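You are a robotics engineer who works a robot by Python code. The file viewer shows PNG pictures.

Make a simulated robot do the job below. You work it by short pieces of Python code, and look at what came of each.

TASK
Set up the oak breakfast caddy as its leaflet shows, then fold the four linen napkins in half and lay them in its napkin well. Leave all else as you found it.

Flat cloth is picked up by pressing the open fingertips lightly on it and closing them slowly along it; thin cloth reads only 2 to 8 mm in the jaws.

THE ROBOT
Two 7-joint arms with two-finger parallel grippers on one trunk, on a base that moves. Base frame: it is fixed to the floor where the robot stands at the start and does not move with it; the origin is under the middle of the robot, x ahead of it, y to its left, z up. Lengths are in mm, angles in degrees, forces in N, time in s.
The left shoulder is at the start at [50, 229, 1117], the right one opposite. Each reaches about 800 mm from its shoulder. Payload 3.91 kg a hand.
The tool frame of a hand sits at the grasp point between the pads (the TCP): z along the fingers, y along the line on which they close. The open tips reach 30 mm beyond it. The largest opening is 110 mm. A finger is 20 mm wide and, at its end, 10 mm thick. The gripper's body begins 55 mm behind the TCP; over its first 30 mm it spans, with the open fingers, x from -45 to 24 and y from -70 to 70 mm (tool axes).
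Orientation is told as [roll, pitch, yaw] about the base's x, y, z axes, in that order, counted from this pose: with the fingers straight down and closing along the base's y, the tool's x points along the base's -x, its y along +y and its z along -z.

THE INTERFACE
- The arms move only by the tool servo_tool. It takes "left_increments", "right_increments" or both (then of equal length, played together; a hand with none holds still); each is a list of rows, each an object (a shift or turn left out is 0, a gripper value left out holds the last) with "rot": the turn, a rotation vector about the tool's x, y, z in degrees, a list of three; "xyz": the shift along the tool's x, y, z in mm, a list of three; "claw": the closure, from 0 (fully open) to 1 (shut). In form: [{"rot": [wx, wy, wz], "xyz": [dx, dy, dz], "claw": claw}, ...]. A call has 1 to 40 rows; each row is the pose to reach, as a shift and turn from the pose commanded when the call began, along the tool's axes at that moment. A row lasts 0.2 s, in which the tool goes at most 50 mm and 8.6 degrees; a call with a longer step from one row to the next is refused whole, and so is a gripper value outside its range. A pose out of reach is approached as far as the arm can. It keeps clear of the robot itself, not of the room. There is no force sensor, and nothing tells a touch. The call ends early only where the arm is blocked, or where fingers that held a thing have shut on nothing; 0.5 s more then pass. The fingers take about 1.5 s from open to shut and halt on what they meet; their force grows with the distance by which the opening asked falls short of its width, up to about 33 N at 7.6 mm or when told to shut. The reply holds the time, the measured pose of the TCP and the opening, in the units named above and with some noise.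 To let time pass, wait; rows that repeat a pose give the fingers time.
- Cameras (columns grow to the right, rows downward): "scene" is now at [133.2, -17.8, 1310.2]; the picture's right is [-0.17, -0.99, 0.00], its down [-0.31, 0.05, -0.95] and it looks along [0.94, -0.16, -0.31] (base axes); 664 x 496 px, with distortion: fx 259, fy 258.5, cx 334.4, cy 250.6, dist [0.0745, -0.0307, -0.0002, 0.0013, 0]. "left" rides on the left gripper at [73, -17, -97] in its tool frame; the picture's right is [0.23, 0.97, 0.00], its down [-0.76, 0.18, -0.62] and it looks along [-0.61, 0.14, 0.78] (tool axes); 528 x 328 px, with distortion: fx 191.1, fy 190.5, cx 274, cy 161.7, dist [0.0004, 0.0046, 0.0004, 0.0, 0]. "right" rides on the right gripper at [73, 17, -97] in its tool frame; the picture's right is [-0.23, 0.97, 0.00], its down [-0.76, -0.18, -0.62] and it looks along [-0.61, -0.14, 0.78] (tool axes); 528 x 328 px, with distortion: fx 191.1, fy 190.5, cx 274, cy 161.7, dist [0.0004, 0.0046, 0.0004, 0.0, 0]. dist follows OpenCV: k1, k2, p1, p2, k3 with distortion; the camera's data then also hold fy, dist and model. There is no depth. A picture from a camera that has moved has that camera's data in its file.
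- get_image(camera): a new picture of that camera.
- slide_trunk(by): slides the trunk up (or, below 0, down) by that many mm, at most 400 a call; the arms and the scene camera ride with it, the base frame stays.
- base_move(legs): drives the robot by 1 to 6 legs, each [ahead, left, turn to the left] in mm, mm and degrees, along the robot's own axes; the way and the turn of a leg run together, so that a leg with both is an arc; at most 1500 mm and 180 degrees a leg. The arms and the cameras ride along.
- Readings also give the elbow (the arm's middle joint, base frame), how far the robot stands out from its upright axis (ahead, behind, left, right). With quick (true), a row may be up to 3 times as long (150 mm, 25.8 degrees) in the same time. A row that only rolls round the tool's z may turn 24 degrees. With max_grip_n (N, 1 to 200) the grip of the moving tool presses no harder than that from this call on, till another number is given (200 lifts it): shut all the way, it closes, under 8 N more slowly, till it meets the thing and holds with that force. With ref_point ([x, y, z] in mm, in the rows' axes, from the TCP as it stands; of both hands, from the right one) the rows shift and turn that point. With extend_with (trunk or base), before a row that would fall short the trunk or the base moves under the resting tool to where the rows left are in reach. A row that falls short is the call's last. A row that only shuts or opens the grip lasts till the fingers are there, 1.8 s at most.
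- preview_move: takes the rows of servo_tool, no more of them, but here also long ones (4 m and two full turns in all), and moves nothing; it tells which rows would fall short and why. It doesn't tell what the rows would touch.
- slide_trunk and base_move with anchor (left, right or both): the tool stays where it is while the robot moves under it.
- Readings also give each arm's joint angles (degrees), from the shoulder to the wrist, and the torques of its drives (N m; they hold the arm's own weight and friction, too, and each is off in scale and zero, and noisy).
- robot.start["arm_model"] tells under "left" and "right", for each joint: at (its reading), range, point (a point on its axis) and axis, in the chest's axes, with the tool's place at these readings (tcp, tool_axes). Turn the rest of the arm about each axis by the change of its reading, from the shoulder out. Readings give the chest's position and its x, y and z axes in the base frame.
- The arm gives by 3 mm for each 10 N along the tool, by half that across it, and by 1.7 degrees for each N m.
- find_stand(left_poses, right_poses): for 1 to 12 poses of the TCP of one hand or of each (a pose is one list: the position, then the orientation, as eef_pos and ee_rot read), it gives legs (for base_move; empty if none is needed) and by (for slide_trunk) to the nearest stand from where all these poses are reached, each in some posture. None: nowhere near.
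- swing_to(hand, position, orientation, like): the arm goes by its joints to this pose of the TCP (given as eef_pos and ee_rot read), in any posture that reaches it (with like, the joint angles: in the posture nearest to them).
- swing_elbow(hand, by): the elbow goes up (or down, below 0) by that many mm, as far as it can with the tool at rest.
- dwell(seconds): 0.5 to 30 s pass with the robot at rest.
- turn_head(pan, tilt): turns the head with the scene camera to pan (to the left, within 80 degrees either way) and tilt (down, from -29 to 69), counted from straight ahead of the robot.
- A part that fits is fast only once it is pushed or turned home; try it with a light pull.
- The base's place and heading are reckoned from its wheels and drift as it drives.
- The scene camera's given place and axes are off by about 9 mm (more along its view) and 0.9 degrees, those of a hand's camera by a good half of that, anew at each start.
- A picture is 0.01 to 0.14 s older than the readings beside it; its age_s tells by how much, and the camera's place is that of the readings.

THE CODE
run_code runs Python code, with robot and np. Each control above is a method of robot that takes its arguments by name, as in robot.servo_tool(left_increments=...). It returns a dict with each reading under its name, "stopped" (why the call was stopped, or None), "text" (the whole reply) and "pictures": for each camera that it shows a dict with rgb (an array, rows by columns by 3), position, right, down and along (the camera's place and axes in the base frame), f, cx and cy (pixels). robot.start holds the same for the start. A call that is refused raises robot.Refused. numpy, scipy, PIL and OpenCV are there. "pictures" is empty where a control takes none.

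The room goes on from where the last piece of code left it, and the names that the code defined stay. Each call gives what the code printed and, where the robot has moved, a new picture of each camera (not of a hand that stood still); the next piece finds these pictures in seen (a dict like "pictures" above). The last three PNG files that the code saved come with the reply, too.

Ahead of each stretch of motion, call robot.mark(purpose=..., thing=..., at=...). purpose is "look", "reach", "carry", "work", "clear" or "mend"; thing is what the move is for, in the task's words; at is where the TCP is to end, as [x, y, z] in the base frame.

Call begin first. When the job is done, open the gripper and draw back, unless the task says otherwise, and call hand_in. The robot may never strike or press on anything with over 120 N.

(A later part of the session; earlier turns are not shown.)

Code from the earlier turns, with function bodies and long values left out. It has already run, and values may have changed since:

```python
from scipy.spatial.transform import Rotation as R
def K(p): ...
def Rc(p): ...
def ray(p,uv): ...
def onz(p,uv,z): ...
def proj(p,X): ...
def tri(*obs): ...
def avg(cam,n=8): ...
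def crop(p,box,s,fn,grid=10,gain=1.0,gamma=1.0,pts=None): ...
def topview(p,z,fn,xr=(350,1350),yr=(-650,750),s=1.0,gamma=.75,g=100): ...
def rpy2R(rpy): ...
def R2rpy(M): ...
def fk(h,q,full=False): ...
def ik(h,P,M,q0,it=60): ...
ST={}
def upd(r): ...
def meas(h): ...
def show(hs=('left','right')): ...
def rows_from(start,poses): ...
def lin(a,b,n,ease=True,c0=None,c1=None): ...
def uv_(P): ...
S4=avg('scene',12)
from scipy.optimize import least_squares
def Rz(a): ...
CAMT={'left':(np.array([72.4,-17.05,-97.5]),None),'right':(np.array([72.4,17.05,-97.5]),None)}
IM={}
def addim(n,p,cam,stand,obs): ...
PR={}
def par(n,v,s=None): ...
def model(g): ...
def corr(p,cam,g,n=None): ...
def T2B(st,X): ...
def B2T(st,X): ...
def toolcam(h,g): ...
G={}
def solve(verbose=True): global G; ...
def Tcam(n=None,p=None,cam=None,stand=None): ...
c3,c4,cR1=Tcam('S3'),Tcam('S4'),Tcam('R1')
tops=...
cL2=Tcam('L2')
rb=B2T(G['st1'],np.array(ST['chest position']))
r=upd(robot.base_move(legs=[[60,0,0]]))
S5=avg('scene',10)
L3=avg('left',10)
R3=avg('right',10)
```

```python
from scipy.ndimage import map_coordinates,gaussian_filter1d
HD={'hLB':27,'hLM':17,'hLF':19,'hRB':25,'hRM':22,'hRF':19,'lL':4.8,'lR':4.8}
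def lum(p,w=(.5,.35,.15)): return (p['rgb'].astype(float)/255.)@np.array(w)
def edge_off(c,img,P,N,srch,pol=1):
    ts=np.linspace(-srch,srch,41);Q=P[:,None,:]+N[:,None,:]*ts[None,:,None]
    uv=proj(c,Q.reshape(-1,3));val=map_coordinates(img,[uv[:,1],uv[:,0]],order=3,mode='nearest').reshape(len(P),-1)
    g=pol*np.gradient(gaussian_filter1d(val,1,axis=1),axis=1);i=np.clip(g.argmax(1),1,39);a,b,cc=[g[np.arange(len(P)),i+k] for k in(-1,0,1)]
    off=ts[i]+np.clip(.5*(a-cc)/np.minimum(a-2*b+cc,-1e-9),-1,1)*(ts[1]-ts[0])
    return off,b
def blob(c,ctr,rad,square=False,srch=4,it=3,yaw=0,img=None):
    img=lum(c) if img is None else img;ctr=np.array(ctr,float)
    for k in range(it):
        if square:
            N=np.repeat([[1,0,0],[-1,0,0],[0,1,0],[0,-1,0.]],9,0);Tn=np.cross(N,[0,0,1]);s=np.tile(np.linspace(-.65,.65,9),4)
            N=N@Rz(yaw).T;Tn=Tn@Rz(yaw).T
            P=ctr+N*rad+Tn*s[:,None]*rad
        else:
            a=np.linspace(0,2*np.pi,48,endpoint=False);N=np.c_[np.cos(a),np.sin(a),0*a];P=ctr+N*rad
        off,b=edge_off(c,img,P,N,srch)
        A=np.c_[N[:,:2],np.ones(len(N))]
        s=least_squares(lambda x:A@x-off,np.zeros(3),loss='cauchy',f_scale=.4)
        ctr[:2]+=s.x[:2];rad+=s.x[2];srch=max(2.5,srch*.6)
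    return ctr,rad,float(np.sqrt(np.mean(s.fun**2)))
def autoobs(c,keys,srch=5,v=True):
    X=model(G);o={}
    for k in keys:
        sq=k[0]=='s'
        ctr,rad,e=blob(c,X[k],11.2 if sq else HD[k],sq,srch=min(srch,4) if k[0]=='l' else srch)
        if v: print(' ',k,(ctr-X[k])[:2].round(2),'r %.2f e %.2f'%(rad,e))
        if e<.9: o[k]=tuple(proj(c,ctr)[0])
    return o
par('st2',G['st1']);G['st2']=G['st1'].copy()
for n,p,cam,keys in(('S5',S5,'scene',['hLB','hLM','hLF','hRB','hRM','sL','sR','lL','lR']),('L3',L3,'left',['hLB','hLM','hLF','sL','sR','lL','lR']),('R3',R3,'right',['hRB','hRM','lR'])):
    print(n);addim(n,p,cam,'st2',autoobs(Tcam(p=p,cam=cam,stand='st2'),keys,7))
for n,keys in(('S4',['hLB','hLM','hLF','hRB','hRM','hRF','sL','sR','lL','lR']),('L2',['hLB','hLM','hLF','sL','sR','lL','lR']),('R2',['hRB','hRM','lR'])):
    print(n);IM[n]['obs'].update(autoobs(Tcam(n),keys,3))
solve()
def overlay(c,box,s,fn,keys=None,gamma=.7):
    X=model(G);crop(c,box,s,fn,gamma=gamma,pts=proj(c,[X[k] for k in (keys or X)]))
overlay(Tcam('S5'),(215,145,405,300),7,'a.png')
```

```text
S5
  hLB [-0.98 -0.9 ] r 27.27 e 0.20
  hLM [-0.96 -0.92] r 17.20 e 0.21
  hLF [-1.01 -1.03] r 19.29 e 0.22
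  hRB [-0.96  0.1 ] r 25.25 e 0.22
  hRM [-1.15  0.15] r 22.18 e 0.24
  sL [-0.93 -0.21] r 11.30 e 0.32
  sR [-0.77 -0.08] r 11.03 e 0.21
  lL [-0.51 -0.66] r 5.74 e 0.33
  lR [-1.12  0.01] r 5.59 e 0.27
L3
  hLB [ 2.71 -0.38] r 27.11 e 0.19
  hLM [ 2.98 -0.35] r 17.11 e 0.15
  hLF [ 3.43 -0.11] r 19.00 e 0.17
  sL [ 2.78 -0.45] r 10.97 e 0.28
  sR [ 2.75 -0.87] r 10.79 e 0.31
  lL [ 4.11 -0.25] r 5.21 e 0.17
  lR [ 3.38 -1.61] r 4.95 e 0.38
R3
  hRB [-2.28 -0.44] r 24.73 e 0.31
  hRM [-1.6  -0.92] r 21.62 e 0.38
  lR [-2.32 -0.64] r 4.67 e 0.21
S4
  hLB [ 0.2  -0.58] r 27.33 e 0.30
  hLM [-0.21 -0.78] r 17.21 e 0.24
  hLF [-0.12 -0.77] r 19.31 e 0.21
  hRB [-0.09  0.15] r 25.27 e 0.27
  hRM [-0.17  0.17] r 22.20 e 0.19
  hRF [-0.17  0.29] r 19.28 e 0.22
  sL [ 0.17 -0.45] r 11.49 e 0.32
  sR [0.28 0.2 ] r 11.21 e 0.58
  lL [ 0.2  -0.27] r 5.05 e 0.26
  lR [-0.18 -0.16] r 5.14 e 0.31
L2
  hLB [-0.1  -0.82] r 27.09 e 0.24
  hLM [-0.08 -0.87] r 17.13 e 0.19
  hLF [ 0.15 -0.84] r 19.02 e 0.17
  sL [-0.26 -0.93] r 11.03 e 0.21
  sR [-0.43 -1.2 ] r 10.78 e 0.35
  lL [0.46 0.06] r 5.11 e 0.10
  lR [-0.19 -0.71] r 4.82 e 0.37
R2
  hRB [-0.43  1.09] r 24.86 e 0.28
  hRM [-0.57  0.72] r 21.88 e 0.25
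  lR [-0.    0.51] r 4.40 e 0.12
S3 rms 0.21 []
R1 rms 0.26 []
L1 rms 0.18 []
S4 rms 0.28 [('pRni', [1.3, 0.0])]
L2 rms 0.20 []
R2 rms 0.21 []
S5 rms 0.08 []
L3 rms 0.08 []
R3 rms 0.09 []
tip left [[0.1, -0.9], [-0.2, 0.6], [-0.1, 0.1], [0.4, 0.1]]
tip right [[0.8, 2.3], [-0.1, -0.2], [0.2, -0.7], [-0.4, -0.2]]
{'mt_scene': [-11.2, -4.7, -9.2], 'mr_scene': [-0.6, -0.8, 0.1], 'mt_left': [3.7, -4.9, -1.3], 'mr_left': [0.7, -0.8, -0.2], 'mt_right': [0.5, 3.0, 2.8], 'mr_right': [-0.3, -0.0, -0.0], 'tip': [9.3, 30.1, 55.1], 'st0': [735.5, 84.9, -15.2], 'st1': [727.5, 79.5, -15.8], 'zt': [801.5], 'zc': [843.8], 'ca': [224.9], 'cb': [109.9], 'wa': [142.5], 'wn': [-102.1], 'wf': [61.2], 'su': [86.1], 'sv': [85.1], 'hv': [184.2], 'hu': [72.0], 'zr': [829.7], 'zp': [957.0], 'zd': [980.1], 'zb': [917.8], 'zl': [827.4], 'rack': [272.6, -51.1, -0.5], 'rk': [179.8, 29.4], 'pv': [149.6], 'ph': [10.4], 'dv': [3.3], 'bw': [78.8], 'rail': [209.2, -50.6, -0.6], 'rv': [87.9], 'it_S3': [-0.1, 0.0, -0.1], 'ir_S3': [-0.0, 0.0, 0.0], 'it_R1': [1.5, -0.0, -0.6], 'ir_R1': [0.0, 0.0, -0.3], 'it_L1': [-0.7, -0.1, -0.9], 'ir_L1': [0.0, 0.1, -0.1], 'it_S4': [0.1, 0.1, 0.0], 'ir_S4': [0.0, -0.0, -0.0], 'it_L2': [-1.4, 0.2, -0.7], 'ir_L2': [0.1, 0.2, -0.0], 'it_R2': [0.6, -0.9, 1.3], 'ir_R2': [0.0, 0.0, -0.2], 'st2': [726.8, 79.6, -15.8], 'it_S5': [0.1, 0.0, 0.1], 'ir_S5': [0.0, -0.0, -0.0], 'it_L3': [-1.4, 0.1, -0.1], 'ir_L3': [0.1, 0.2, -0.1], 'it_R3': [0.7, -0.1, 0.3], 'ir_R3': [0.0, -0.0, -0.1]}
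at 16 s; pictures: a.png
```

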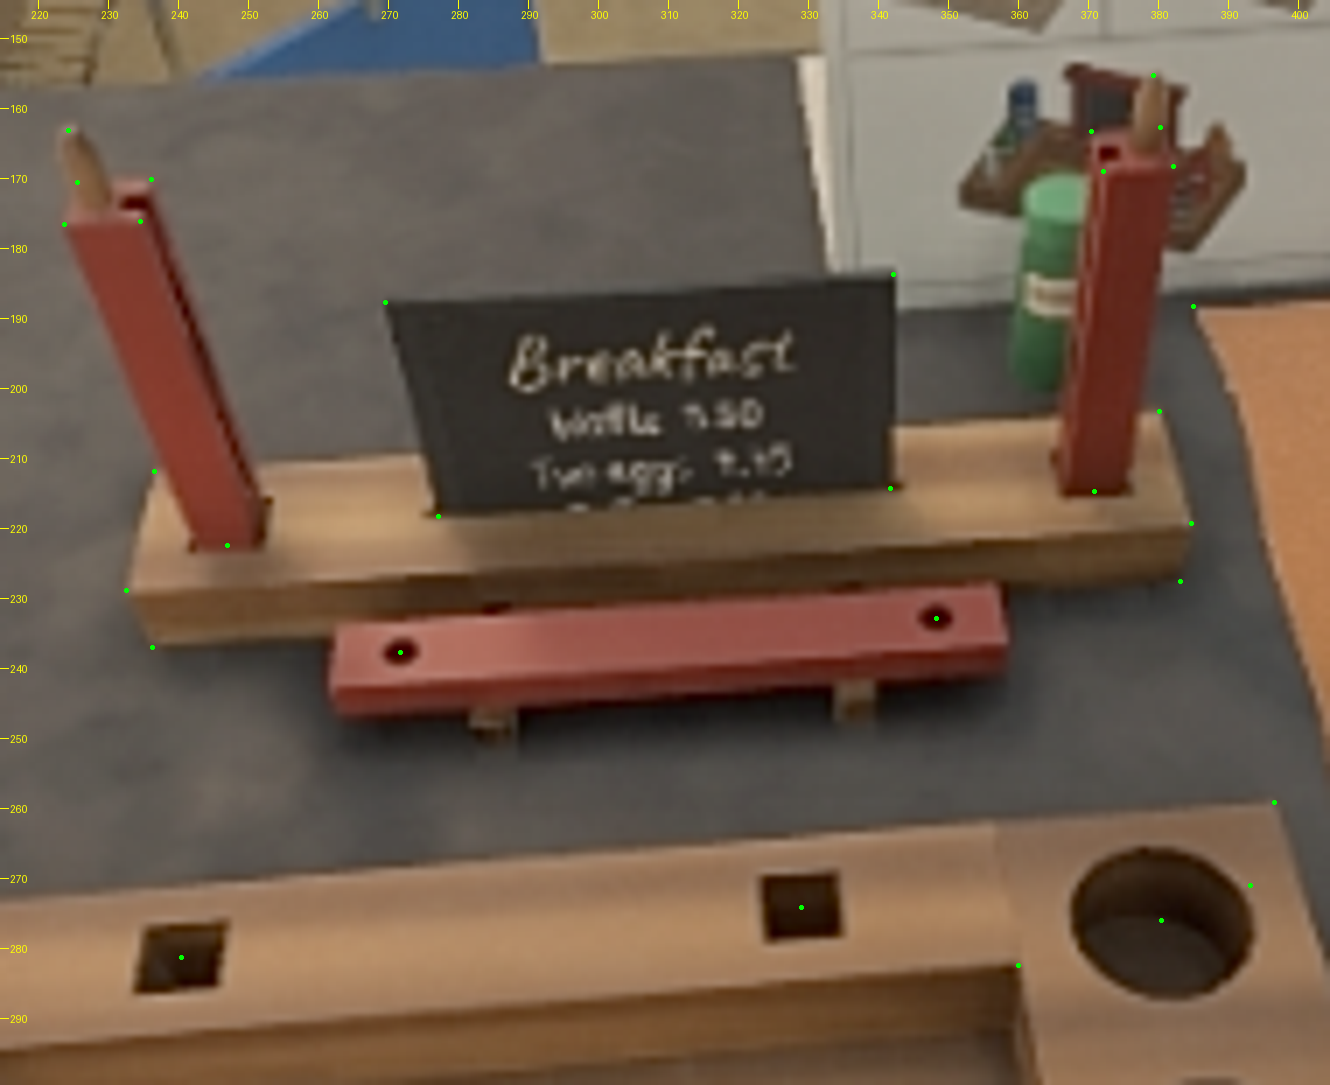

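```python
from scipy.interpolate import PchipInterpolator,CubicHermiteSpline
STAND='st2'
def toB(P,M): st=G[STAND];return T2B(st,P)[0],Rz(st[2])@M
def toT(P,M): st=G[STAND];return B2T(st,P),Rz(st[2]).T@M
def mT(h): return toT(*meas(h))
def ori(yaw,pitch=0,roll=0): return rpy2R([roll,pitch,yaw])
def cw(w): return float(np.clip(1-w/110.,0,1))
CMD={};CL={'left':0.,'right':0.};CT={'left':[],'right':[]}
def traj(start,c0,wps):
    P0,M0=start;t=[0];Y=[np.r_[P0,0,0,0]];C=[c0]
    for P,M,c,n in wps:
        t.append(t[-1]+n)
        Y.append(np.r_[Y[-1][:3] if P is None else P,Y[-1][3:] if M is None else R.from_matrix(M@M0.T).as_rotvec()]);C.append(C[-1] if c is None else c)
    Y=np.array(Y);t=np.array(t,float)
    d=PchipInterpolator(t,Y).derivative()(t) if len(t)>2 else np.zeros_like(Y)
    d[0]=.45*(Y[1]-Y[0])/(t[1]-t[0]);d[-1]=.3*(Y[-1]-Y[-2])/(t[-1]-t[-2])
    s=CubicHermiteSpline(t,Y,d);ts=np.arange(1,int(t[-1])+1)
    return [(y[:3],R.from_rotvec(y[3:]).as_matrix()@M0,c) for y,c in zip(s(ts),np.interp(ts,t,C))]
def showT(hs=('left','right')):
    print('t',ST['time'],'stopped',ST['stopped'],'chest z',ST['chest position'][2])
    for h in hs:
        P,M=mT(h);s=''
        if h in CMD: s='err %s %s'%((P-CMD[h][0]).round(1),R.from_matrix(M@CMD[h][1].T).as_rotvec(degrees=True).round(1))
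        print(h,P.round(1),R2rpy(M).round(1),'w',ST[h+'_gripper_width'],s,'\n   q',ST[h+'_joint angles'],'tq',ST[h+'_joint torques'])
def plan(left=None,right=None,frm='cmd'):
    tr={};st={}
    for h,w in(('left',left),('right',right)):
        if w is None: continue
        st[h]=CMD[h] if (frm=='cmd' and h in CMD) else mT(h)
        tr[h]=traj(st[h],CL[h],w)
    n=max(len(v) for v in tr.values())
    for h in tr:
        tr[h]+= [tr[h][-1]]*(n-len(tr[h]))
        ps=[st[h]]+[x[:2] for x in tr[h]]
        ds=max(np.linalg.norm(a[0]-b[0]) for a,b in zip(ps,ps[1:]));dr=max(np.degrees(R.from_matrix(a[1].T@b[1]).magnitude()) for a,b in zip(ps,ps[1:]))
        assert ds<49.5 and dr<8.5 and n<=40,(h,ds,dr,n)
    return st,tr,{h+'_increments':rows_from(st[h],tr[h]) for h in tr}
def go(left=None,right=None,frm='cmd',dry=False,quiet=False,**kw):
    st,tr,args=plan(left,right,frm)
    pv=robot.preview_move(**args)['text']
    if dry or 'every row is in reach' not in pv or 'short' in pv:
        print('PREVIEW:',pv)
        if not dry: raise RuntimeError('not in reach')
        return tr
    r=upd(robot.servo_tool(**args,**kw))
    for h in tr:
        CMD[h]=tr[h][-1][:2];CL[h]=float(tr[h][-1][2])
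        if h in r['pictures']:
            P,M=meas(h);p=r['pictures'][h];CT[h].append((M.T@(p['position']-P),M.T@Rc(p)))
    if r['stopped']:
        print('STOPPED',r['text'])
        for h in tr: CMD.pop(h)
    if not quiet: showT(list(tr))
    return r
def mark(purpose,thing,P): robot.mark(purpose=purpose,thing=thing,at=[float(x) for x in T2B(G[STAND],P)[0]])
A=np.array
rk=G['rack'];pL=A([rk[0],rk[1],0])+Rz(rk[2])@A([0,G['pv'][0],0]);pR=A([rk[0],rk[1],0])-Rz(rk[2])@A([0,G['pv'][0],0]);print(pL,pR)
Z=lambda z:A([0,0,z*1.])
mark('reach','caddy posts',pL+Z(1000))
r=go(left=[(pL+A([-8,8,1035]),ori(-90.5),cw(64),6),(pL+Z(1000),None,None,3)],right=[(pR+A([-8,-8,1035]),ori(89.5),cw(64),6),(pR+Z(1000),None,None,3)])
```

```text
[274.06295222  98.45645839   0.        ] [ 271.23283388 -200.67596       0.        ]
Traceback (most recent call last):
  File "code22", line 61, in <module>
    r=go(left=[(pL+A([-8,8,1035]),ori(-90.5),cw(64),6),(pL+Z(1000),None,None,3)],right=[(pR+A([-8,-8,1035]),ori(89.5),cw(64),6),(pR+Z(1000),None,None,3)])
  File "code22", line 40, in go
    st,tr,args=plan(left,right,frm)
               ~~~~^^^^^^^^^^^^^^^^
  File "code22", line 37, in plan
    assert ds<49.5 and dr<8.5 and n<=40,(h,ds,dr,n)
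           ^^^^^^^^^^^^^^^^^^^^^^^^^^^^
AssertionError: ('right', np.float64(51.80316889493189), np.float64(0.023894218209988095), 9)
at 16 s; pictures: none, as the robot has not moved
```

```python
r=go(left=[(pL+A([-6,6,1030]),ori(-90.5),cw(64),8),(pL+Z(990),None,None,3)],right=[(pR+A([-6,-6,1030]),ori(89.5),cw(64),8),(pR+Z(990),None,None,3)])
L4=avg('left');R4=avg('right');S6=avg('scene')
print(CT)
overlay(Tcam(p=L4,cam='left',stand=STAND),(130,30,430,230),4.5,'a.png',gamma=.5)
overlay(Tcam(p=R4,cam='right',stand=STAND),(130,30,430,230),4.5,'b.png')
```

```text
PREVIEW: left hand would fall short: row 6, 7, 8, 9, 10, 11 (row 6: joint 1, 2 at its end (1 is at the shoulder); short by 14.0 mm and 0.0 degrees; another posture of the arm reaches the last pose; with extend_with the robot looks for a place from which the rows are in reach)
right hand would fall short: row 5, 6, 7, 8, 9, 10, 11 (row 5: joint 1, 2 at its end (1 is at the shoulder); short by 15.0 mm and 0.0 degrees; another posture of the arm reaches the last pose; with extend_with the robot looks for a place from which the rows are in reach)
Traceback (most recent call last):
  File "code23", line 2, in <module>
    r=go(left=[(pL+A([-6,6,1030]),ori(-90.5),cw(64),8),(pL+Z(990),None,None,3)],right=[(pR+A([-6,-6,1030]),ori(89.5),cw(64),8),(pR+Z(990),None,None,3)])
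  File "code22", line 44, in go
    if not dry: raise RuntimeError('not in reach')
                ^^^^^^^^^^^^^^^^^^^^^^^^^^^^^^^^^^
RuntimeError: not in reach
at 16 s; pictures: scene
```

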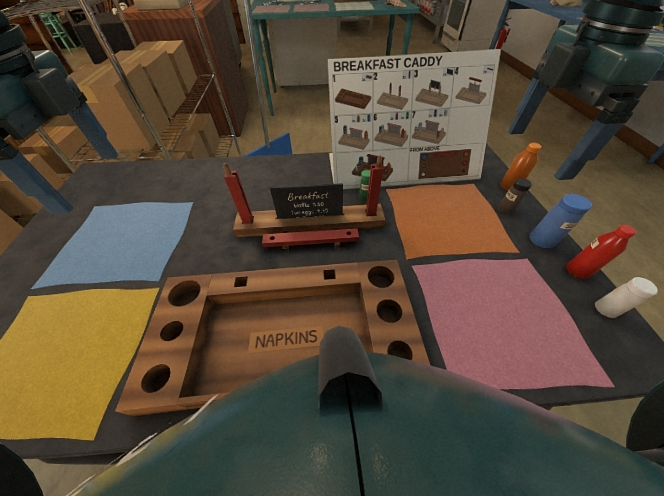

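```python
def T2C(P,M):
    Pb,Mb=toB(P,M);C=A(ST['chest axes']).T;return C.T@(Pb-A(ST['chest position'])),C.T@Mb
def C2T(P):
    C=A(ST['chest axes']).T;return B2T(G[STAND],np.atleast_2d(P)@C.T+A(ST['chest position']))
QE={}
for h,P,M in(('left',pL+A([-40,30,1075]),ori(-90.5)),('right',pR+A([-40,-40,1075]),ori(89.5))):
    q0=A(ST[h+'_joint angles'])
    for seed in([100,30,-90,60,100,-95,-70],[85,30,-70,60,80,-100,-70],[120,30,-110,60,100,-90,-70]):
        q,e=ik(h,*T2C(P,M),seed);print(h,q.round(),round(e,1),C2T(fk(h,q,True)[2][3]).round())
        if h not in QE: QE[h]=q
    for s in np.linspace(0,1,9):
        p,m,pts,_=fk(h,q0+(QE[h]-q0)*s,True);print('  ',s,C2T(p).round(),m[:,2].round(2),'elbow',C2T(pts[3]).round())
```

```text
left [ 108.   33.  -92.   71.  102. -102.  -51.] 0.0 [[  -4.  301. 1199.]]
left [  99.   32.  -76.   71.   91. -110.  -50.] 0.1 [[   7.  297. 1162.]]
left [ 116.   32. -107.   71.  112.  -95.  -53.] 0.0 [[ -14.  295. 1233.]]
   0.0 [[ 128.  229. 1085.]] [ 0.  0. -1.] elbow [[-132.  381. 1279.]]
   0.125 [[ 106.  339. 1101.]] [ 0.09 -0.06 -0.99] elbow [[-201.  422. 1255.]]
   0.25 [[  79.  406. 1075.]] [ 0.14 -0.19 -0.97] elbow [[-243.  449. 1202.]]
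   0.375 [[  75.  421. 1024.]] [ 0.15 -0.36 -0.92] elbow [[-247.  460. 1137.]]
   0.5 [[102. 386. 978.]] [ 0.11 -0.49 -0.86] elbow [[-213.  455. 1083.]]
   0.625 [[145. 318. 961.]] [ 0.02 -0.55 -0.83] elbow [[-152.  435. 1057.]]
   0.75 [[186. 239. 975.]] [-0.08 -0.49 -0.87] elbow [[ -84.  400. 1071.]]
   0.875 [[ 215.  171. 1015.]] [-0.1  -0.3  -0.95] elbow [[ -29.  354. 1122.]]
   1.0 [[ 234.  128. 1075.]] [-0. -0. -1.] elbow [[  -4.  301. 1199.]]
right [ 108.   27.  -92.   70.  103. -101.  -46.] 0.0 [[   6. -430. 1203.]]
right [  99.   26.  -76.   70.   92. -109.  -45.] 0.0 [[  16. -426. 1166.]]
right [ 116.   25. -106.   70.  113.  -94.  -48.] 0.0 [[  -5. -425. 1236.]]
   0.0 [[ 124. -392. 1086.]] [ 0.  0. -1.] elbow [[-137. -542. 1275.]]
   0.125 [[ 100. -503. 1099.]] [ 0.09  0.08 -0.99] elbow [[-208. -583. 1248.]]
   0.25 [[  73. -568. 1068.]] [ 0.14  0.23 -0.96] elbow [[-249. -609. 1191.]]
   0.375 [[  73. -576. 1014.]] [ 0.16  0.4  -0.9 ] elbow [[-250. -618. 1123.]]
   0.5 [[ 105. -532.  968.]] [ 0.11  0.55 -0.83] elbow [[-210. -609. 1067.]]
   0.625 [[ 151. -453.  954.]] [-0.   0.6 -0.8] elbow [[-143. -583. 1045.]]
   0.75 [[ 191. -364.  974.]] [-0.11  0.53 -0.84] elbow [[ -71. -543. 1063.]]
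   0.875 [[ 217. -288. 1016.]] [-0.12  0.32 -0.94] elbow [[ -15. -491. 1121.]]
   1.0 [[ 231. -241. 1075.]] [-0.  0. -1.] elbow [[   6. -430. 1203.]]
at 16 s; pictures: none, as the robot has not moved
```

```python
def swing(h,P,M,like):
    Pb,Mb=toB(P,M)
    r=upd(robot.swing_to(hand=h,position=[float(x) for x in Pb],orientation=[float(x) for x in R2rpy(Mb)],like=[float(x) for x in like]))
    CMD[h]=(A(P,float),M);showT([h]);return r
mark('reach','caddy posts',pL+A([-50,30,1075]))
swing('left',pL+A([-50,30,1075]),ori(-90.5),QE['left'])
mark('reach','caddy posts',pR+A([-50,-40,1075]))
r=swing('right',pR+A([-50,-40,1075]),ori(89.5),QE['right'])
```

```text
t 21.1 stopped None chest z 1115.9
left [ 225.   128.4 1075.1] [  0.1   0.2 -90.6] w 110.2 err [ 1.  -0.   0.1] [ 0.2 -0.1 -0.1] 
   q [108.8, 34.3, -93.0, 74.4, 102.8, -101.5, -49.2] tq [14.13, -0.5, 5.34, -0.65, -0.2, -0.05, 0.12]
t 26.7 stopped None chest z 1116.9
right [ 221.8 -240.6 1074.7] [ 0.1 -0.2 89.5] w 110.2 err [ 0.6  0.  -0.3] [ 0.2  0.1 -0. ] 
   q [110.8, 27.9, -96.6, 73.0, 106.9, -98.4, -44.5] tq [15.07, -0.49, 3.74, -1.86, -0.1, 0.01, 0.0]
at 27 s; pictures: scene, right, left
```

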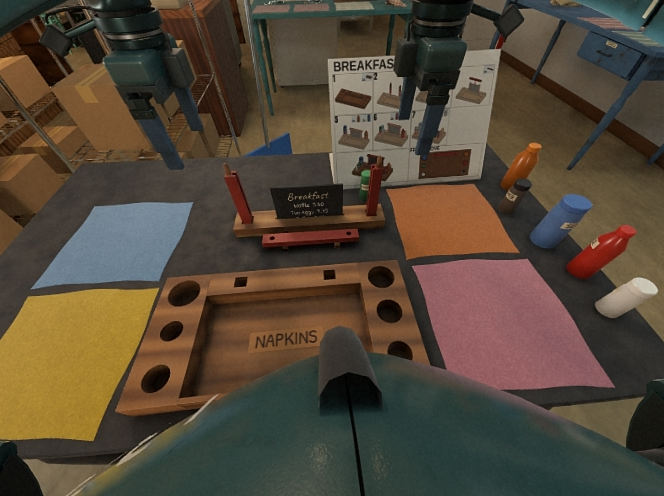

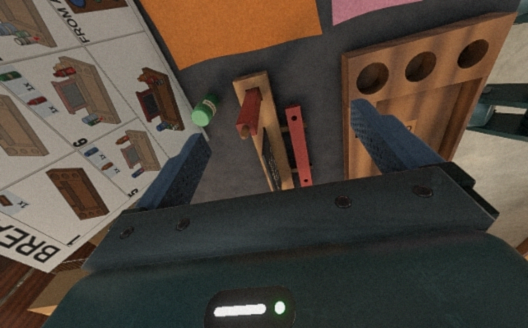

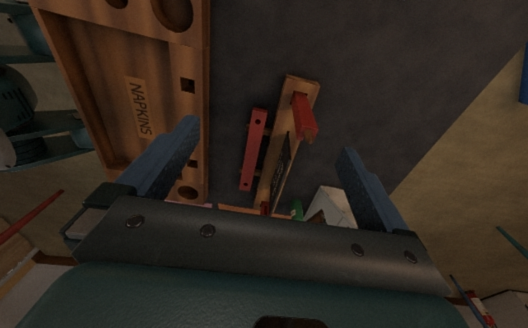

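```python
L4=avg('left',10);R4=avg('right',10);S6=avg('scene',10)
print('L');addim('L4',L4,'left',STAND,autoobs(Tcam(p=L4,cam='left',stand=STAND),['sL','sR','hRB','lL','lR'],7))
print('R');addim('R4',R4,'right',STAND,autoobs(Tcam(p=R4,cam='right',stand=STAND),['hRB','hRM','hRF','lL','lR'],7))
print('S');autoobs(Tcam(p=S6,cam='scene',stand=STAND),['hLB','hLM','hLF','hRB','hRM','sL','sR','lL','lR'],4)
overlay(Tcam(p=L4,cam='left',stand=STAND),(170,60,350,220),7,'a.png',gamma=.5)
overlay(Tcam(p=R4,cam='right',stand=STAND),(180,50,400,200),6.5,'b.png')
```

```text
L
  sL [ 0.55 -1.39] r 11.23 e 0.26
  sR [ 0.4  -1.08] r 11.05 e 0.79
  hRB [-0.29 -0.55] r 24.77 e 0.34
  lL [ 0.58 -1.39] r 5.33 e 0.19
  lR [ 0.13 -1.37] r 5.09 e 0.14
R
  hRB [-0.86  0.59] r 25.01 e 0.19
  hRM [-0.3   0.06] r 21.96 e 0.18
  hRF [ 0.43 -0.32] r 19.03 e 0.28
  lL [-2.11  0.28] r 4.64 e 0.14
  lR [-1.24  0.97] r 5.32 e 0.15
S
  hLB [-0.08 -0.23] r 27.29 e 0.18
  hLM [-0.08 -0.28] r 17.23 e 0.20
  hLF [-0.42 -0.44] r 19.23 e 0.19
  hRB [-0.13  0.01] r 25.28 e 0.25
  hRM [-0.34  0.01] r 22.24 e 0.23
  sL [0.04 0.14] r 11.35 e 0.31
  sR [0.12 0.04] r 11.11 e 0.26
  lL [-0.2  -0.25] r 5.59 e 0.26
  lR [-0.24  0.03] r 5.37 e 0.18
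at 27 s; pictures: a.png, b.png
```

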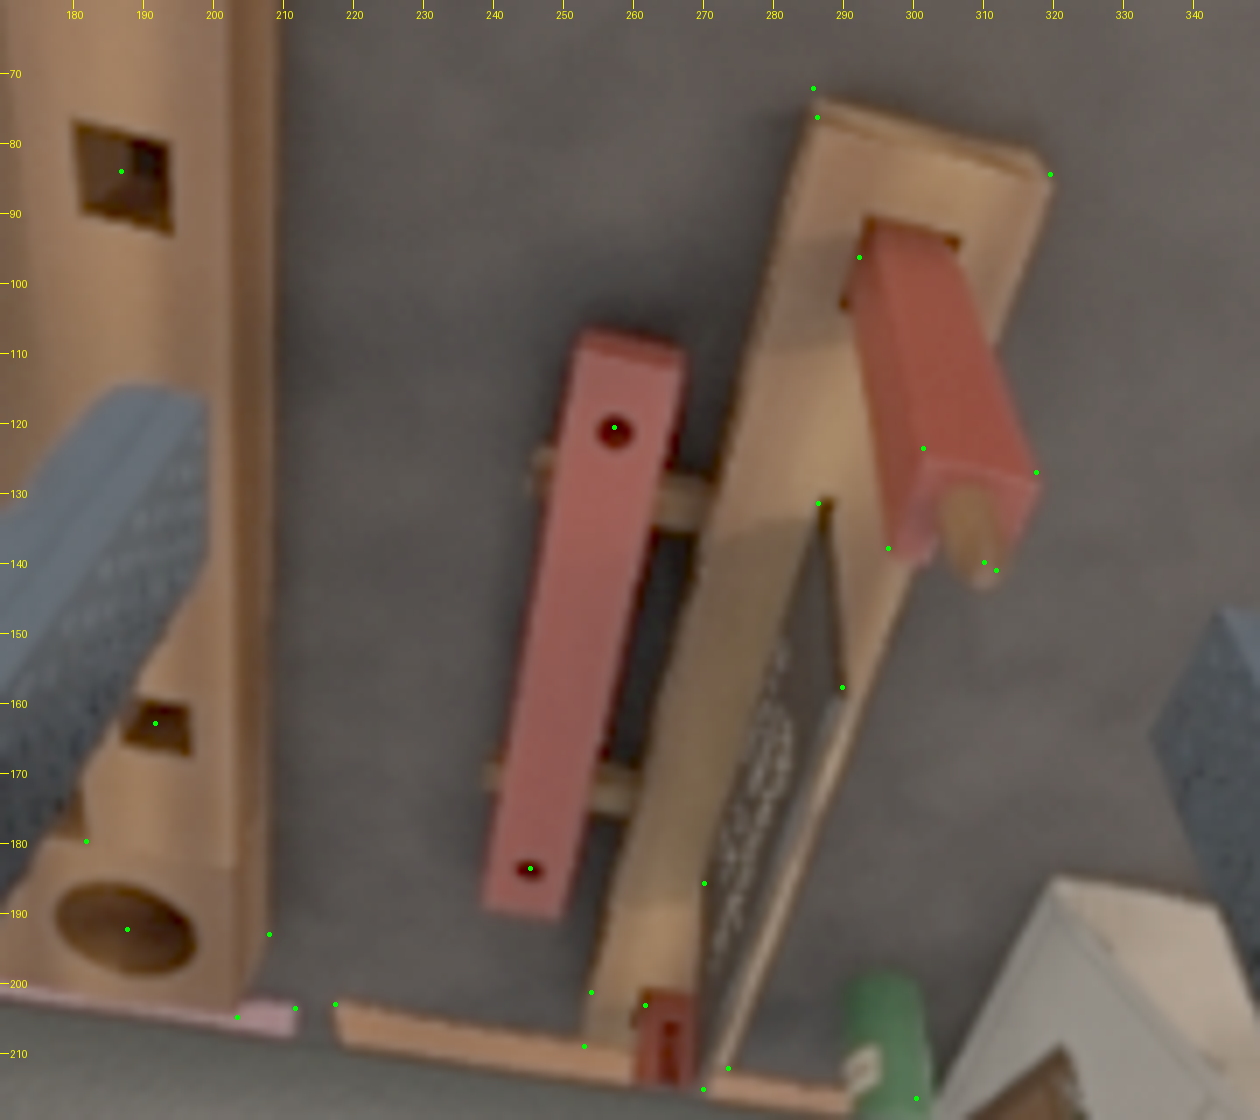

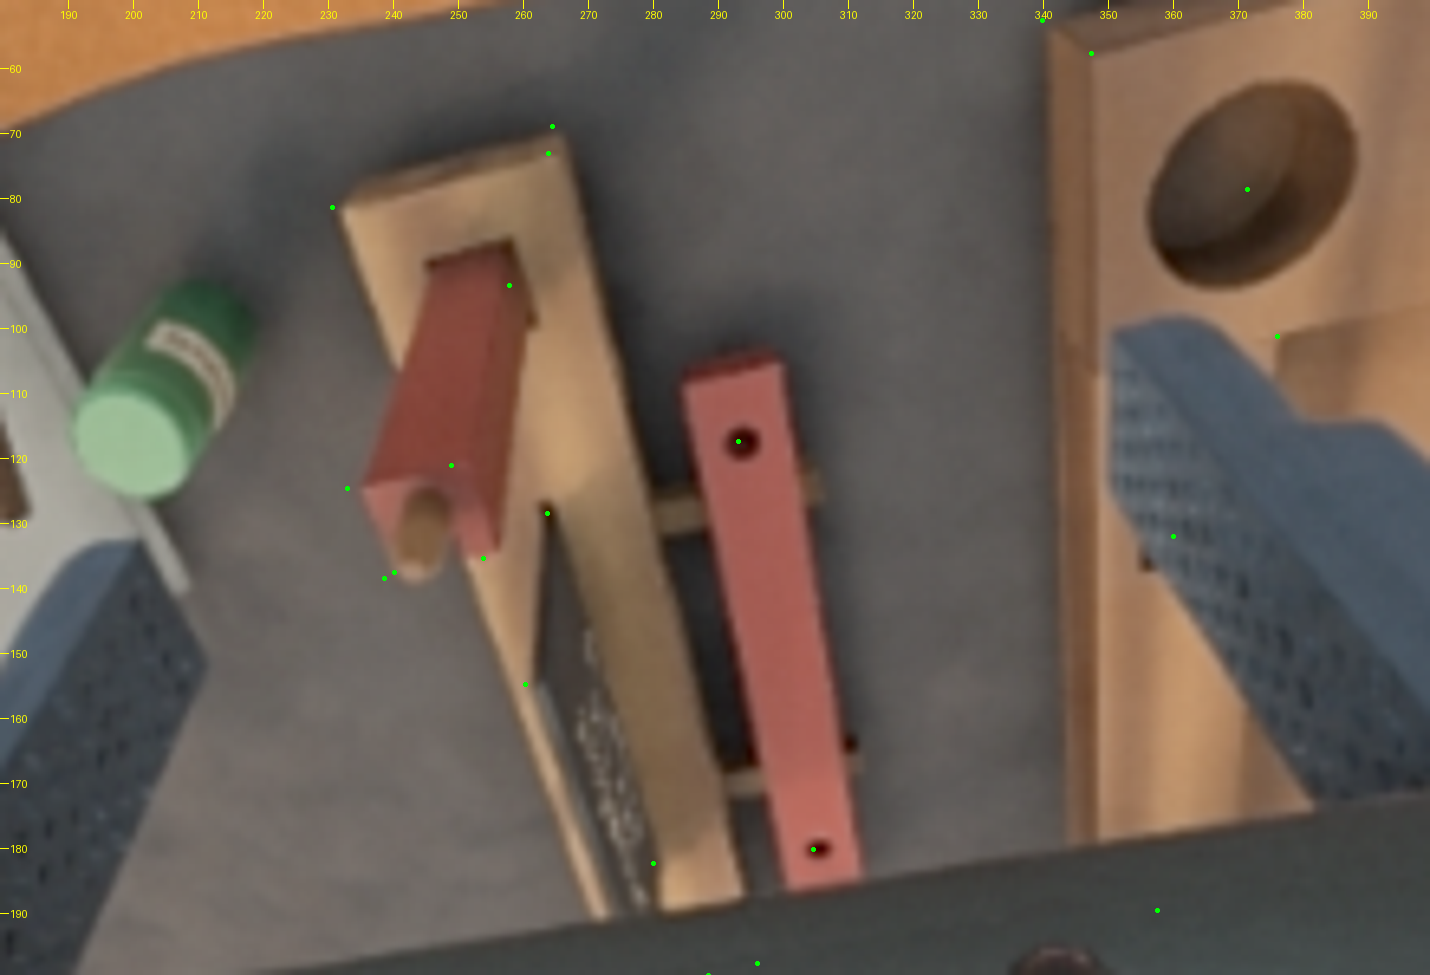

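```python
IM['L4']['obs'].pop('sR')
IM['L4']['obs'].update(rNL=(286,76.8),rFL=(320,85.5),pLno=(301.8,124.5),pLfo=(318,128),pLni=(296.7,139.5),bL=(289.8,159))
IM['R4']['obs'].update(rFR=(231.7,81.6),pRfo=(235,124.4),pRno=(251.3,120.8),pRni=(256.3,134.6),bR=(261.8,154.3),cFR=(347.6,58),wFR=(375.8,101.3))
IM['S4']['obs'].pop('pRni')
IM['S5']['obs'].update(pLno=(223.5,176.7),pLni=(234.4,176),pLfi=(236,170.3),pRni=(370.8,169.2),pRno=(382,168.3),pRfi=(370.2,163.6),bL=(269.3,187.7),bR=(342.4,183.7),rNL=(232.5,229),rNR=(384.6,219),rFR=(380.3,203.3),dL=(224.2,162.5),dR=(379.2,155))
solve()
def truepose(n):
    d=IM[n];c=Tcam(n);tc=toolcam(d['cam'],G)
    M=Rc(c)@Rc(tc).T;return c['position']-M@tc['position'],M
for n,h in(('L4','left'),('R4','right')):
    P,M=truepose(n);print(h,(P-CMD[h][0]).round(1),R.from_matrix(M@CMD[h][1].T).as_rotvec(degrees=True).round(2))
X=model(G);print({k:np.round(X[k],1).tolist() for k in X if k[0] in 'pd'})
```

```text
S3 rms 0.21 []
R1 rms 0.26 []
L1 rms 0.18 []
S4 rms 0.25 []
L2 rms 0.22 []
R2 rms 0.20 []
S5 rms 0.23 [('pRni', [1.2, -0.1])]
L3 rms 0.09 []
R3 rms 0.07 []
L4 rms 0.21 []
R4 rms 0.21 []
tip left [[0.1, -0.8], [-0.2, 0.6], [0.0, 0.1], [0.5, 0.1]]
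tip right [[0.9, 2.4], [-0.0, -0.1], [0.1, -0.7], [-0.5, -0.3]]
{'mt_scene': [-11.2, -4.3, -9.0], 'mr_scene': [-0.6, -0.7, 0.2], 'mt_left': [3.6, -5.0, -1.3], 'mr_left': [0.7, -0.7, -0.2], 'mt_right': [0.4, 3.2, 2.6], 'mr_right': [-0.2, -0.0, 0.0], 'tip': [9.3, 30.1, 55.1], 'st0': [735.4, 84.4, -15.3], 'st1': [727.3, 79.4, -15.8], 'zt': [801.4], 'zc': [843.6], 'ca': [224.8], 'cb': [110.0], 'wa': [142.5], 'wn': [-102.1], 'wf': [61.5], 'su': [86.1], 'sv': [85.0], 'hv': [184.1], 'hu': [72.0], 'zr': [829.9], 'zp': [956.9], 'zd': [980.5], 'zb': [918.0], 'zl': [827.3], 'rack': [272.2, -51.2, -0.6], 'rk': [179.8, 29.8], 'pv': [149.5], 'ph': [10.5], 'dv': [3.2], 'bw': [78.9], 'rail': [209.1, -50.5, -0.6], 'rv': [87.8], 'it_S3': [-0.0, 0.0, -0.1], 'ir_S3': [-0.0, 0.0, 0.0], 'it_R1': [1.1, 0.0, -0.5], 'ir_R1': [0.0, -0.0, -0.3], 'it_L1': [-0.7, -0.3, -1.1], 'ir_L1': [0.0, 0.1, -0.1], 'it_S4': [0.1, 0.1, 0.0], 'ir_S4': [0.0, -0.0, 0.0], 'it_L2': [-1.4, -0.1, -0.8], 'ir_L2': [0.1, 0.2, -0.0], 'it_R2': [0.6, -0.7, 1.2], 'ir_R2': [0.0, 0.0, -0.1], 'st2': [726.8, 79.6, -15.8], 'it_S5': [0.0, -0.0, 0.1], 'ir_S5': [0.0, -0.0, -0.0], 'it_L3': [-1.4, -0.1, -0.3], 'ir_L3': [0.1, 0.2, -0.1], 'it_R3': [0.7, 0.1, 0.3], 'ir_R3': [0.0, -0.1, -0.1], 'it_L4': [-0.7, 1.1, -1.0], 'ir_L4': [0.0, 0.0, 0.1], 'it_R4': [1.2, -0.9, 1.4], 'ir_R4': [-0.0, 0.0, -0.1]}
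left [-0.2  1.  -1. ] [ 0.12 -0.08 -0.03]
right [ 2.1 -0.9  0.9] [ 0.13  0.21 -0.12]
{'dL': [273.9, 101.6, 980.5], 'pLno': [263.4, 109.0, 956.9], 'pLni': [263.2, 87.9, 956.9], 'pLfo': [284.5, 108.7, 956.9], 'pLfi': [284.3, 87.7, 956.9], 'pLbn': [263.3, 98.4, 829.9], 'dR': [270.4, -203.9, 980.5], 'pRno': [259.8, -211.0, 956.9], 'pRni': [260.1, -190.0, 956.9], 'pRfo': [280.9, -211.3, 956.9], 'pRfi': [281.1, -190.2, 956.9], 'pRbn': [259.9, -200.5, 829.9]}
at 27 s; pictures: none, as the robot has not moved
```

```python
gL=A([274.4,97.3,0]);gR=A([268.7,-199.7,0])
mark('reach','caddy posts',gL+Z(939))
r=go(left=[(gL+Z(1018),ori(-90.5),cw(60),5),(gL+Z(939),None,cw(44),5)],right=[(gR+Z(1018),ori(89.5),cw(60),5),(gR+Z(938),None,cw(44),5)])
L5=avg('left');R5=avg('right')
crop(L5,(170,30,380,240),5,'a.png',gamma=.5);crop(R5,(170,30,380,240),5,'b.png',gamma=.7)
```

```text
t 29.2 stopped None chest z 1117.2
left [274.8  97.4 938.8] [ -0.1   0.2 -90.6] w 43.5 err [ 0.4  0.1 -0.2] [ 0.2  0.1 -0.1] 
   q [94.4, 25.6, -96.1, 63.4, 95.3, -88.2, -52.8] tq [15.43, 0.94, 5.15, -0.71, -0.16, -0.02, 0.07]
right [ 269.2 -199.5  937.6] [ 0.2  0.  89.5] w 44.5 err [ 0.5  0.2 -0.4] [0.  0.2 0. ] 
   q [96.6, 17.7, -100.8, 60.9, 99.9, -85.5, -47.6] tq [17.78, 0.07, 3.36, -1.03, -0.09, -0.14, 0.02]
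at 29 s; pictures: scene, right, left, a.png, b.png
```

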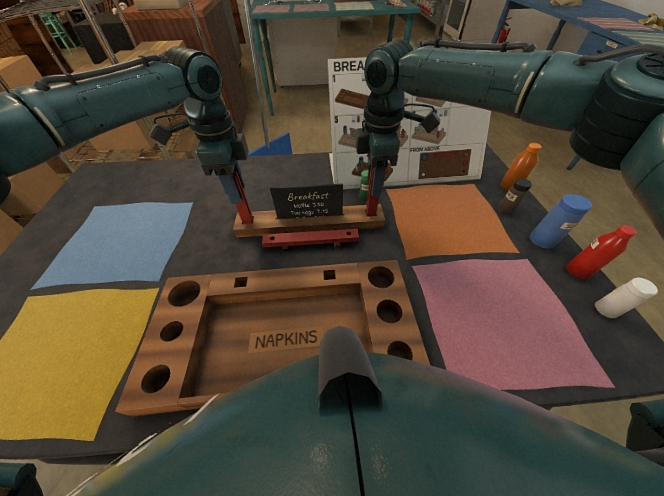

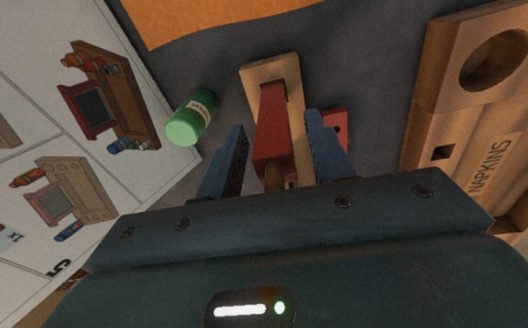

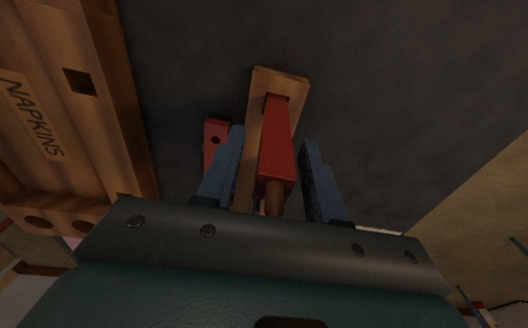

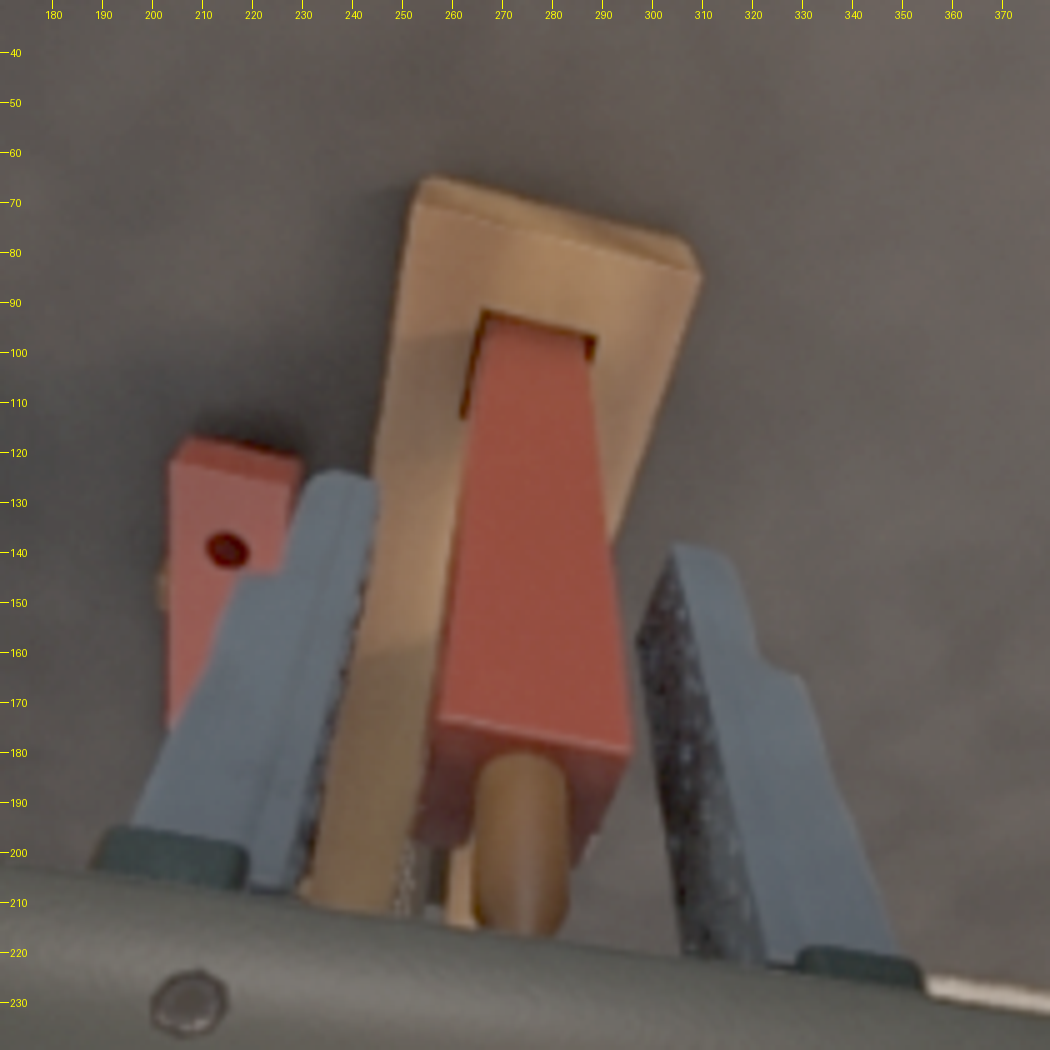

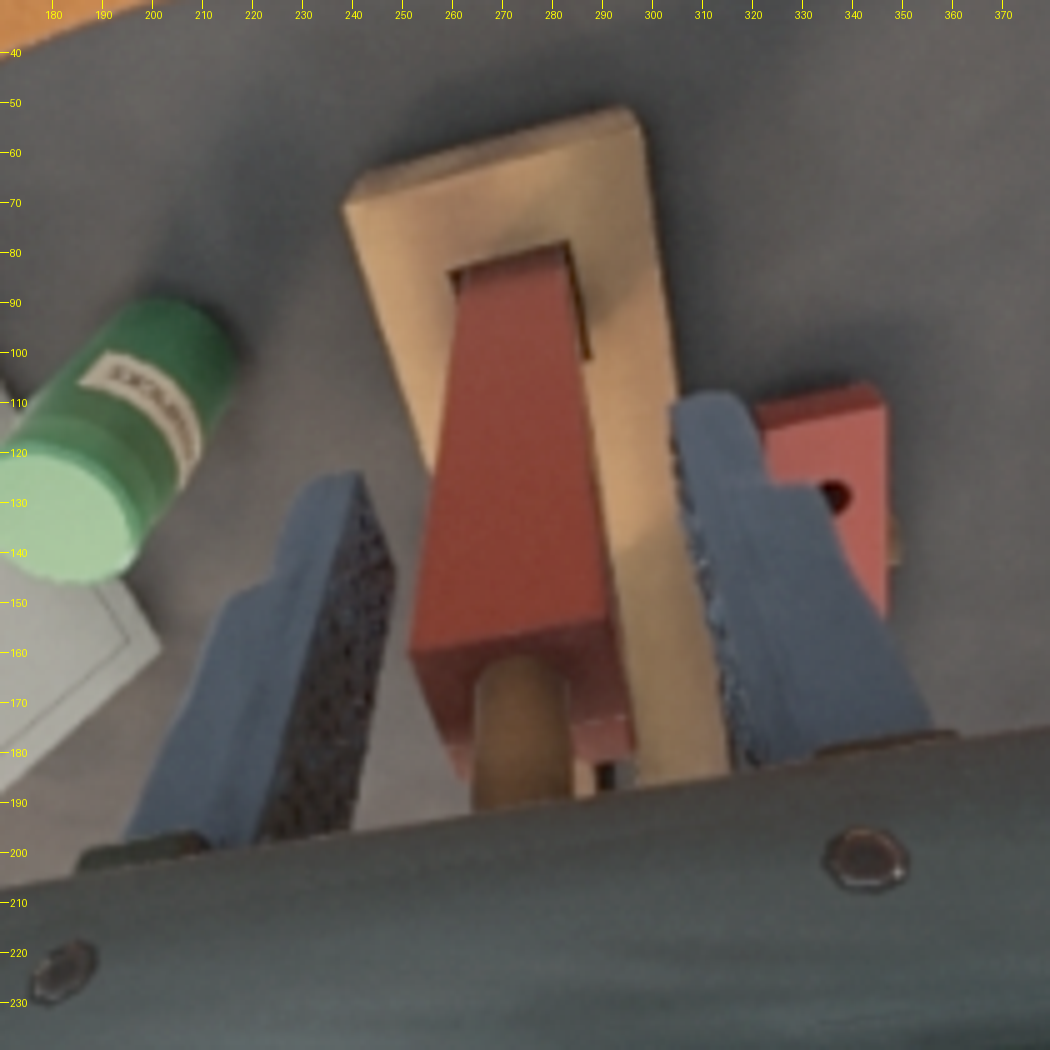

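```python
tcL,tcR=toolcam('left',G),toolcam('right',G)
print('L top',[onz(tcL,p,-18.5).round(1) for p in[(257.2,173),(295.8,179.4),(252,198)]],'rack lvl',[onz(tcL,p,108.5).round(1) for p in[(267,93.3),(286.6,97.7),(265.7,91.2),(289.2,96.7),(261,113)]])
print('R top',[onz(tcR,p,-18.5).round(1) for p in[(251.6,160.3),(291.3,153),(296.6,179.8)]],'rack lvl',[onz(tcR,p,108.5).round(1) for p in[(261.7,84.3),(282.2,79.5),(258.7,83.7),(283.3,77.4),(288,101)]])
print('tips',proj(tcL,[[9.3,-21.75,30],[9.3,21.75,30],[-9.3,21.75,30]]).round(1),proj(tcR,[[9.3,-22.2,30],[-9.3,-22.2,30],[9.3,22.2,30]]).round(1))
for h in CT: print(h,np.mean([c[0] for c in CT[h]],0),CAMT[h][0])
```

```text
L top [array([  9.5,  -9.5, -18.5]), array([  9.8,  12. , -18.5]), array([-11. ,  -9.1, -18.5])] rack lvl [array([ 10.3,  -9.5, 108.5]), array([ 10.4,  11.9, 108.5]), array([ 12.1, -11.3, 108.5]), array([ 12.1,  14.3, 108.5]), array([-12.9, -11.7, 108.5])]
R top [array([ 10.2,  -9.7, -18.5]), array([ 10.2,  11.5, -18.5]), array([ -9.3,  11.1, -18.5])] rack lvl [array([ 11.4, -10.8, 108.5]), array([ 11.3,  11. , 108.5]), array([ 12.7, -13.6, 108.5]), array([ 13. ,  12.5, 108.5]), array([-12.3,  12.7, 108.5])]
tips [[245.9 126.4]
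 [303.  138.2]
 [295.8 157.3]] [[241.9 123.6]
 [249.6 144.1]
 [301.8 110.7]]
numpy/_core/fromnumeric.py:3860: RuntimeWarning: Mean of empty slice.
  return _methods._mean(a, axis=axis, dtype=dtype,
numpy/_core/_methods.py:144: RuntimeWarning: invalid value encountered in scalar divide
  ret = ret.dtype.type(ret / rcount)
left nan [ 72.30122487 -17.3430989  -97.57863395]
right nan [ 72.40543999  16.76778654 -97.49740301]
at 29 s; pictures: none, as the robot has not moved
```

```python
gL=gL+A([1,0,0]);gR=gR+A([-.4,0,0])
mark('reach','caddy posts',gL+Z(939))
r=go(left=[(gL+Z(939),None,cw(24),2),(None,None,1,1)],right=[(gR+Z(938),None,cw(24),2),(None,None,1,1)])
sL=A([86.1,85,0]);sR=A([86.1,-85,0])
if min(ST['left_gripper_width'],ST['right_gripper_width'])>15:
    mark('carry','caddy posts',sL+Z(1000))
    r=go(left=[(gL+Z(985),None,None,4),(A([235,96,1015]),None,None,3),(sL+A([.7,-1,1000]),ori(-90),None,7)],
         right=[(gR+Z(985),None,None,4),(A([230,-190,1015]),None,None,3),(sR+A([-1.5,.9,999]),ori(90),None,7)])
L6=avg('left',10);R6=avg('right',10);S7=avg('scene',10)
crop(L6,(200,30,350,220),6,'a.png',gamma=.5);crop(R6,(200,30,350,220),6,'b.png',gamma=.7);crop(S7,(180,180,390,310),6.5,'c.png',gamma=.7)
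```

```text
t 30.7 stopped None chest z 1117.2
left [275.6  97.4 938.7] [ -0.1   0.2 -90.6] w 21.8 err [ 0.2  0.1 -0.3] [ 0.2  0.1 -0.1] 
   q [94.4, 25.5, -96.1, 62.9, 95.3, -88.3, -53.0] tq [15.86, 0.64, 5.2, -0.15, -0.13, -0.06, 0.11]
right [ 269.2 -199.5  937.7] [ 0.1  0.  89.5] w 21.8 err [ 0.9  0.2 -0.3] [0.  0.1 0. ] 
   q [96.6, 17.7, -100.8, 61.0, 99.9, -85.5, -47.5] tq [17.44, 0.23, 3.24, -1.07, -0.07, -0.03, 0.0]
t 34.0 stopped None chest z 1116.7
left [  87.2   84.4 1000.3] [  0.2   0.1 -90. ] w 21.8 err [0.4 0.4 0.3] [ 0.1 -0.2  0. ] 
   q [104.2, 45.8, -92.7, 114.7, 101.9, -92.7, -20.7] tq [11.03, -0.18, 5.55, -1.17, -0.07, -0.12, 0.07]
right [ 84.5 -84.1 999.1] [-0.2  0.1 90. ] w 21.8 err [-0.1 -0.   0.1] [-0.1 -0.2  0. ] 
   q [107.9, 16.4, -96.8, 100.4, 106.4, -85.5, -8.0] tq [13.37, 1.3, 3.99, -1.54, -0.04, 0.09, 0.0]
at 34 s; pictures: scene, right, left, a.png, b.png, c.png
```

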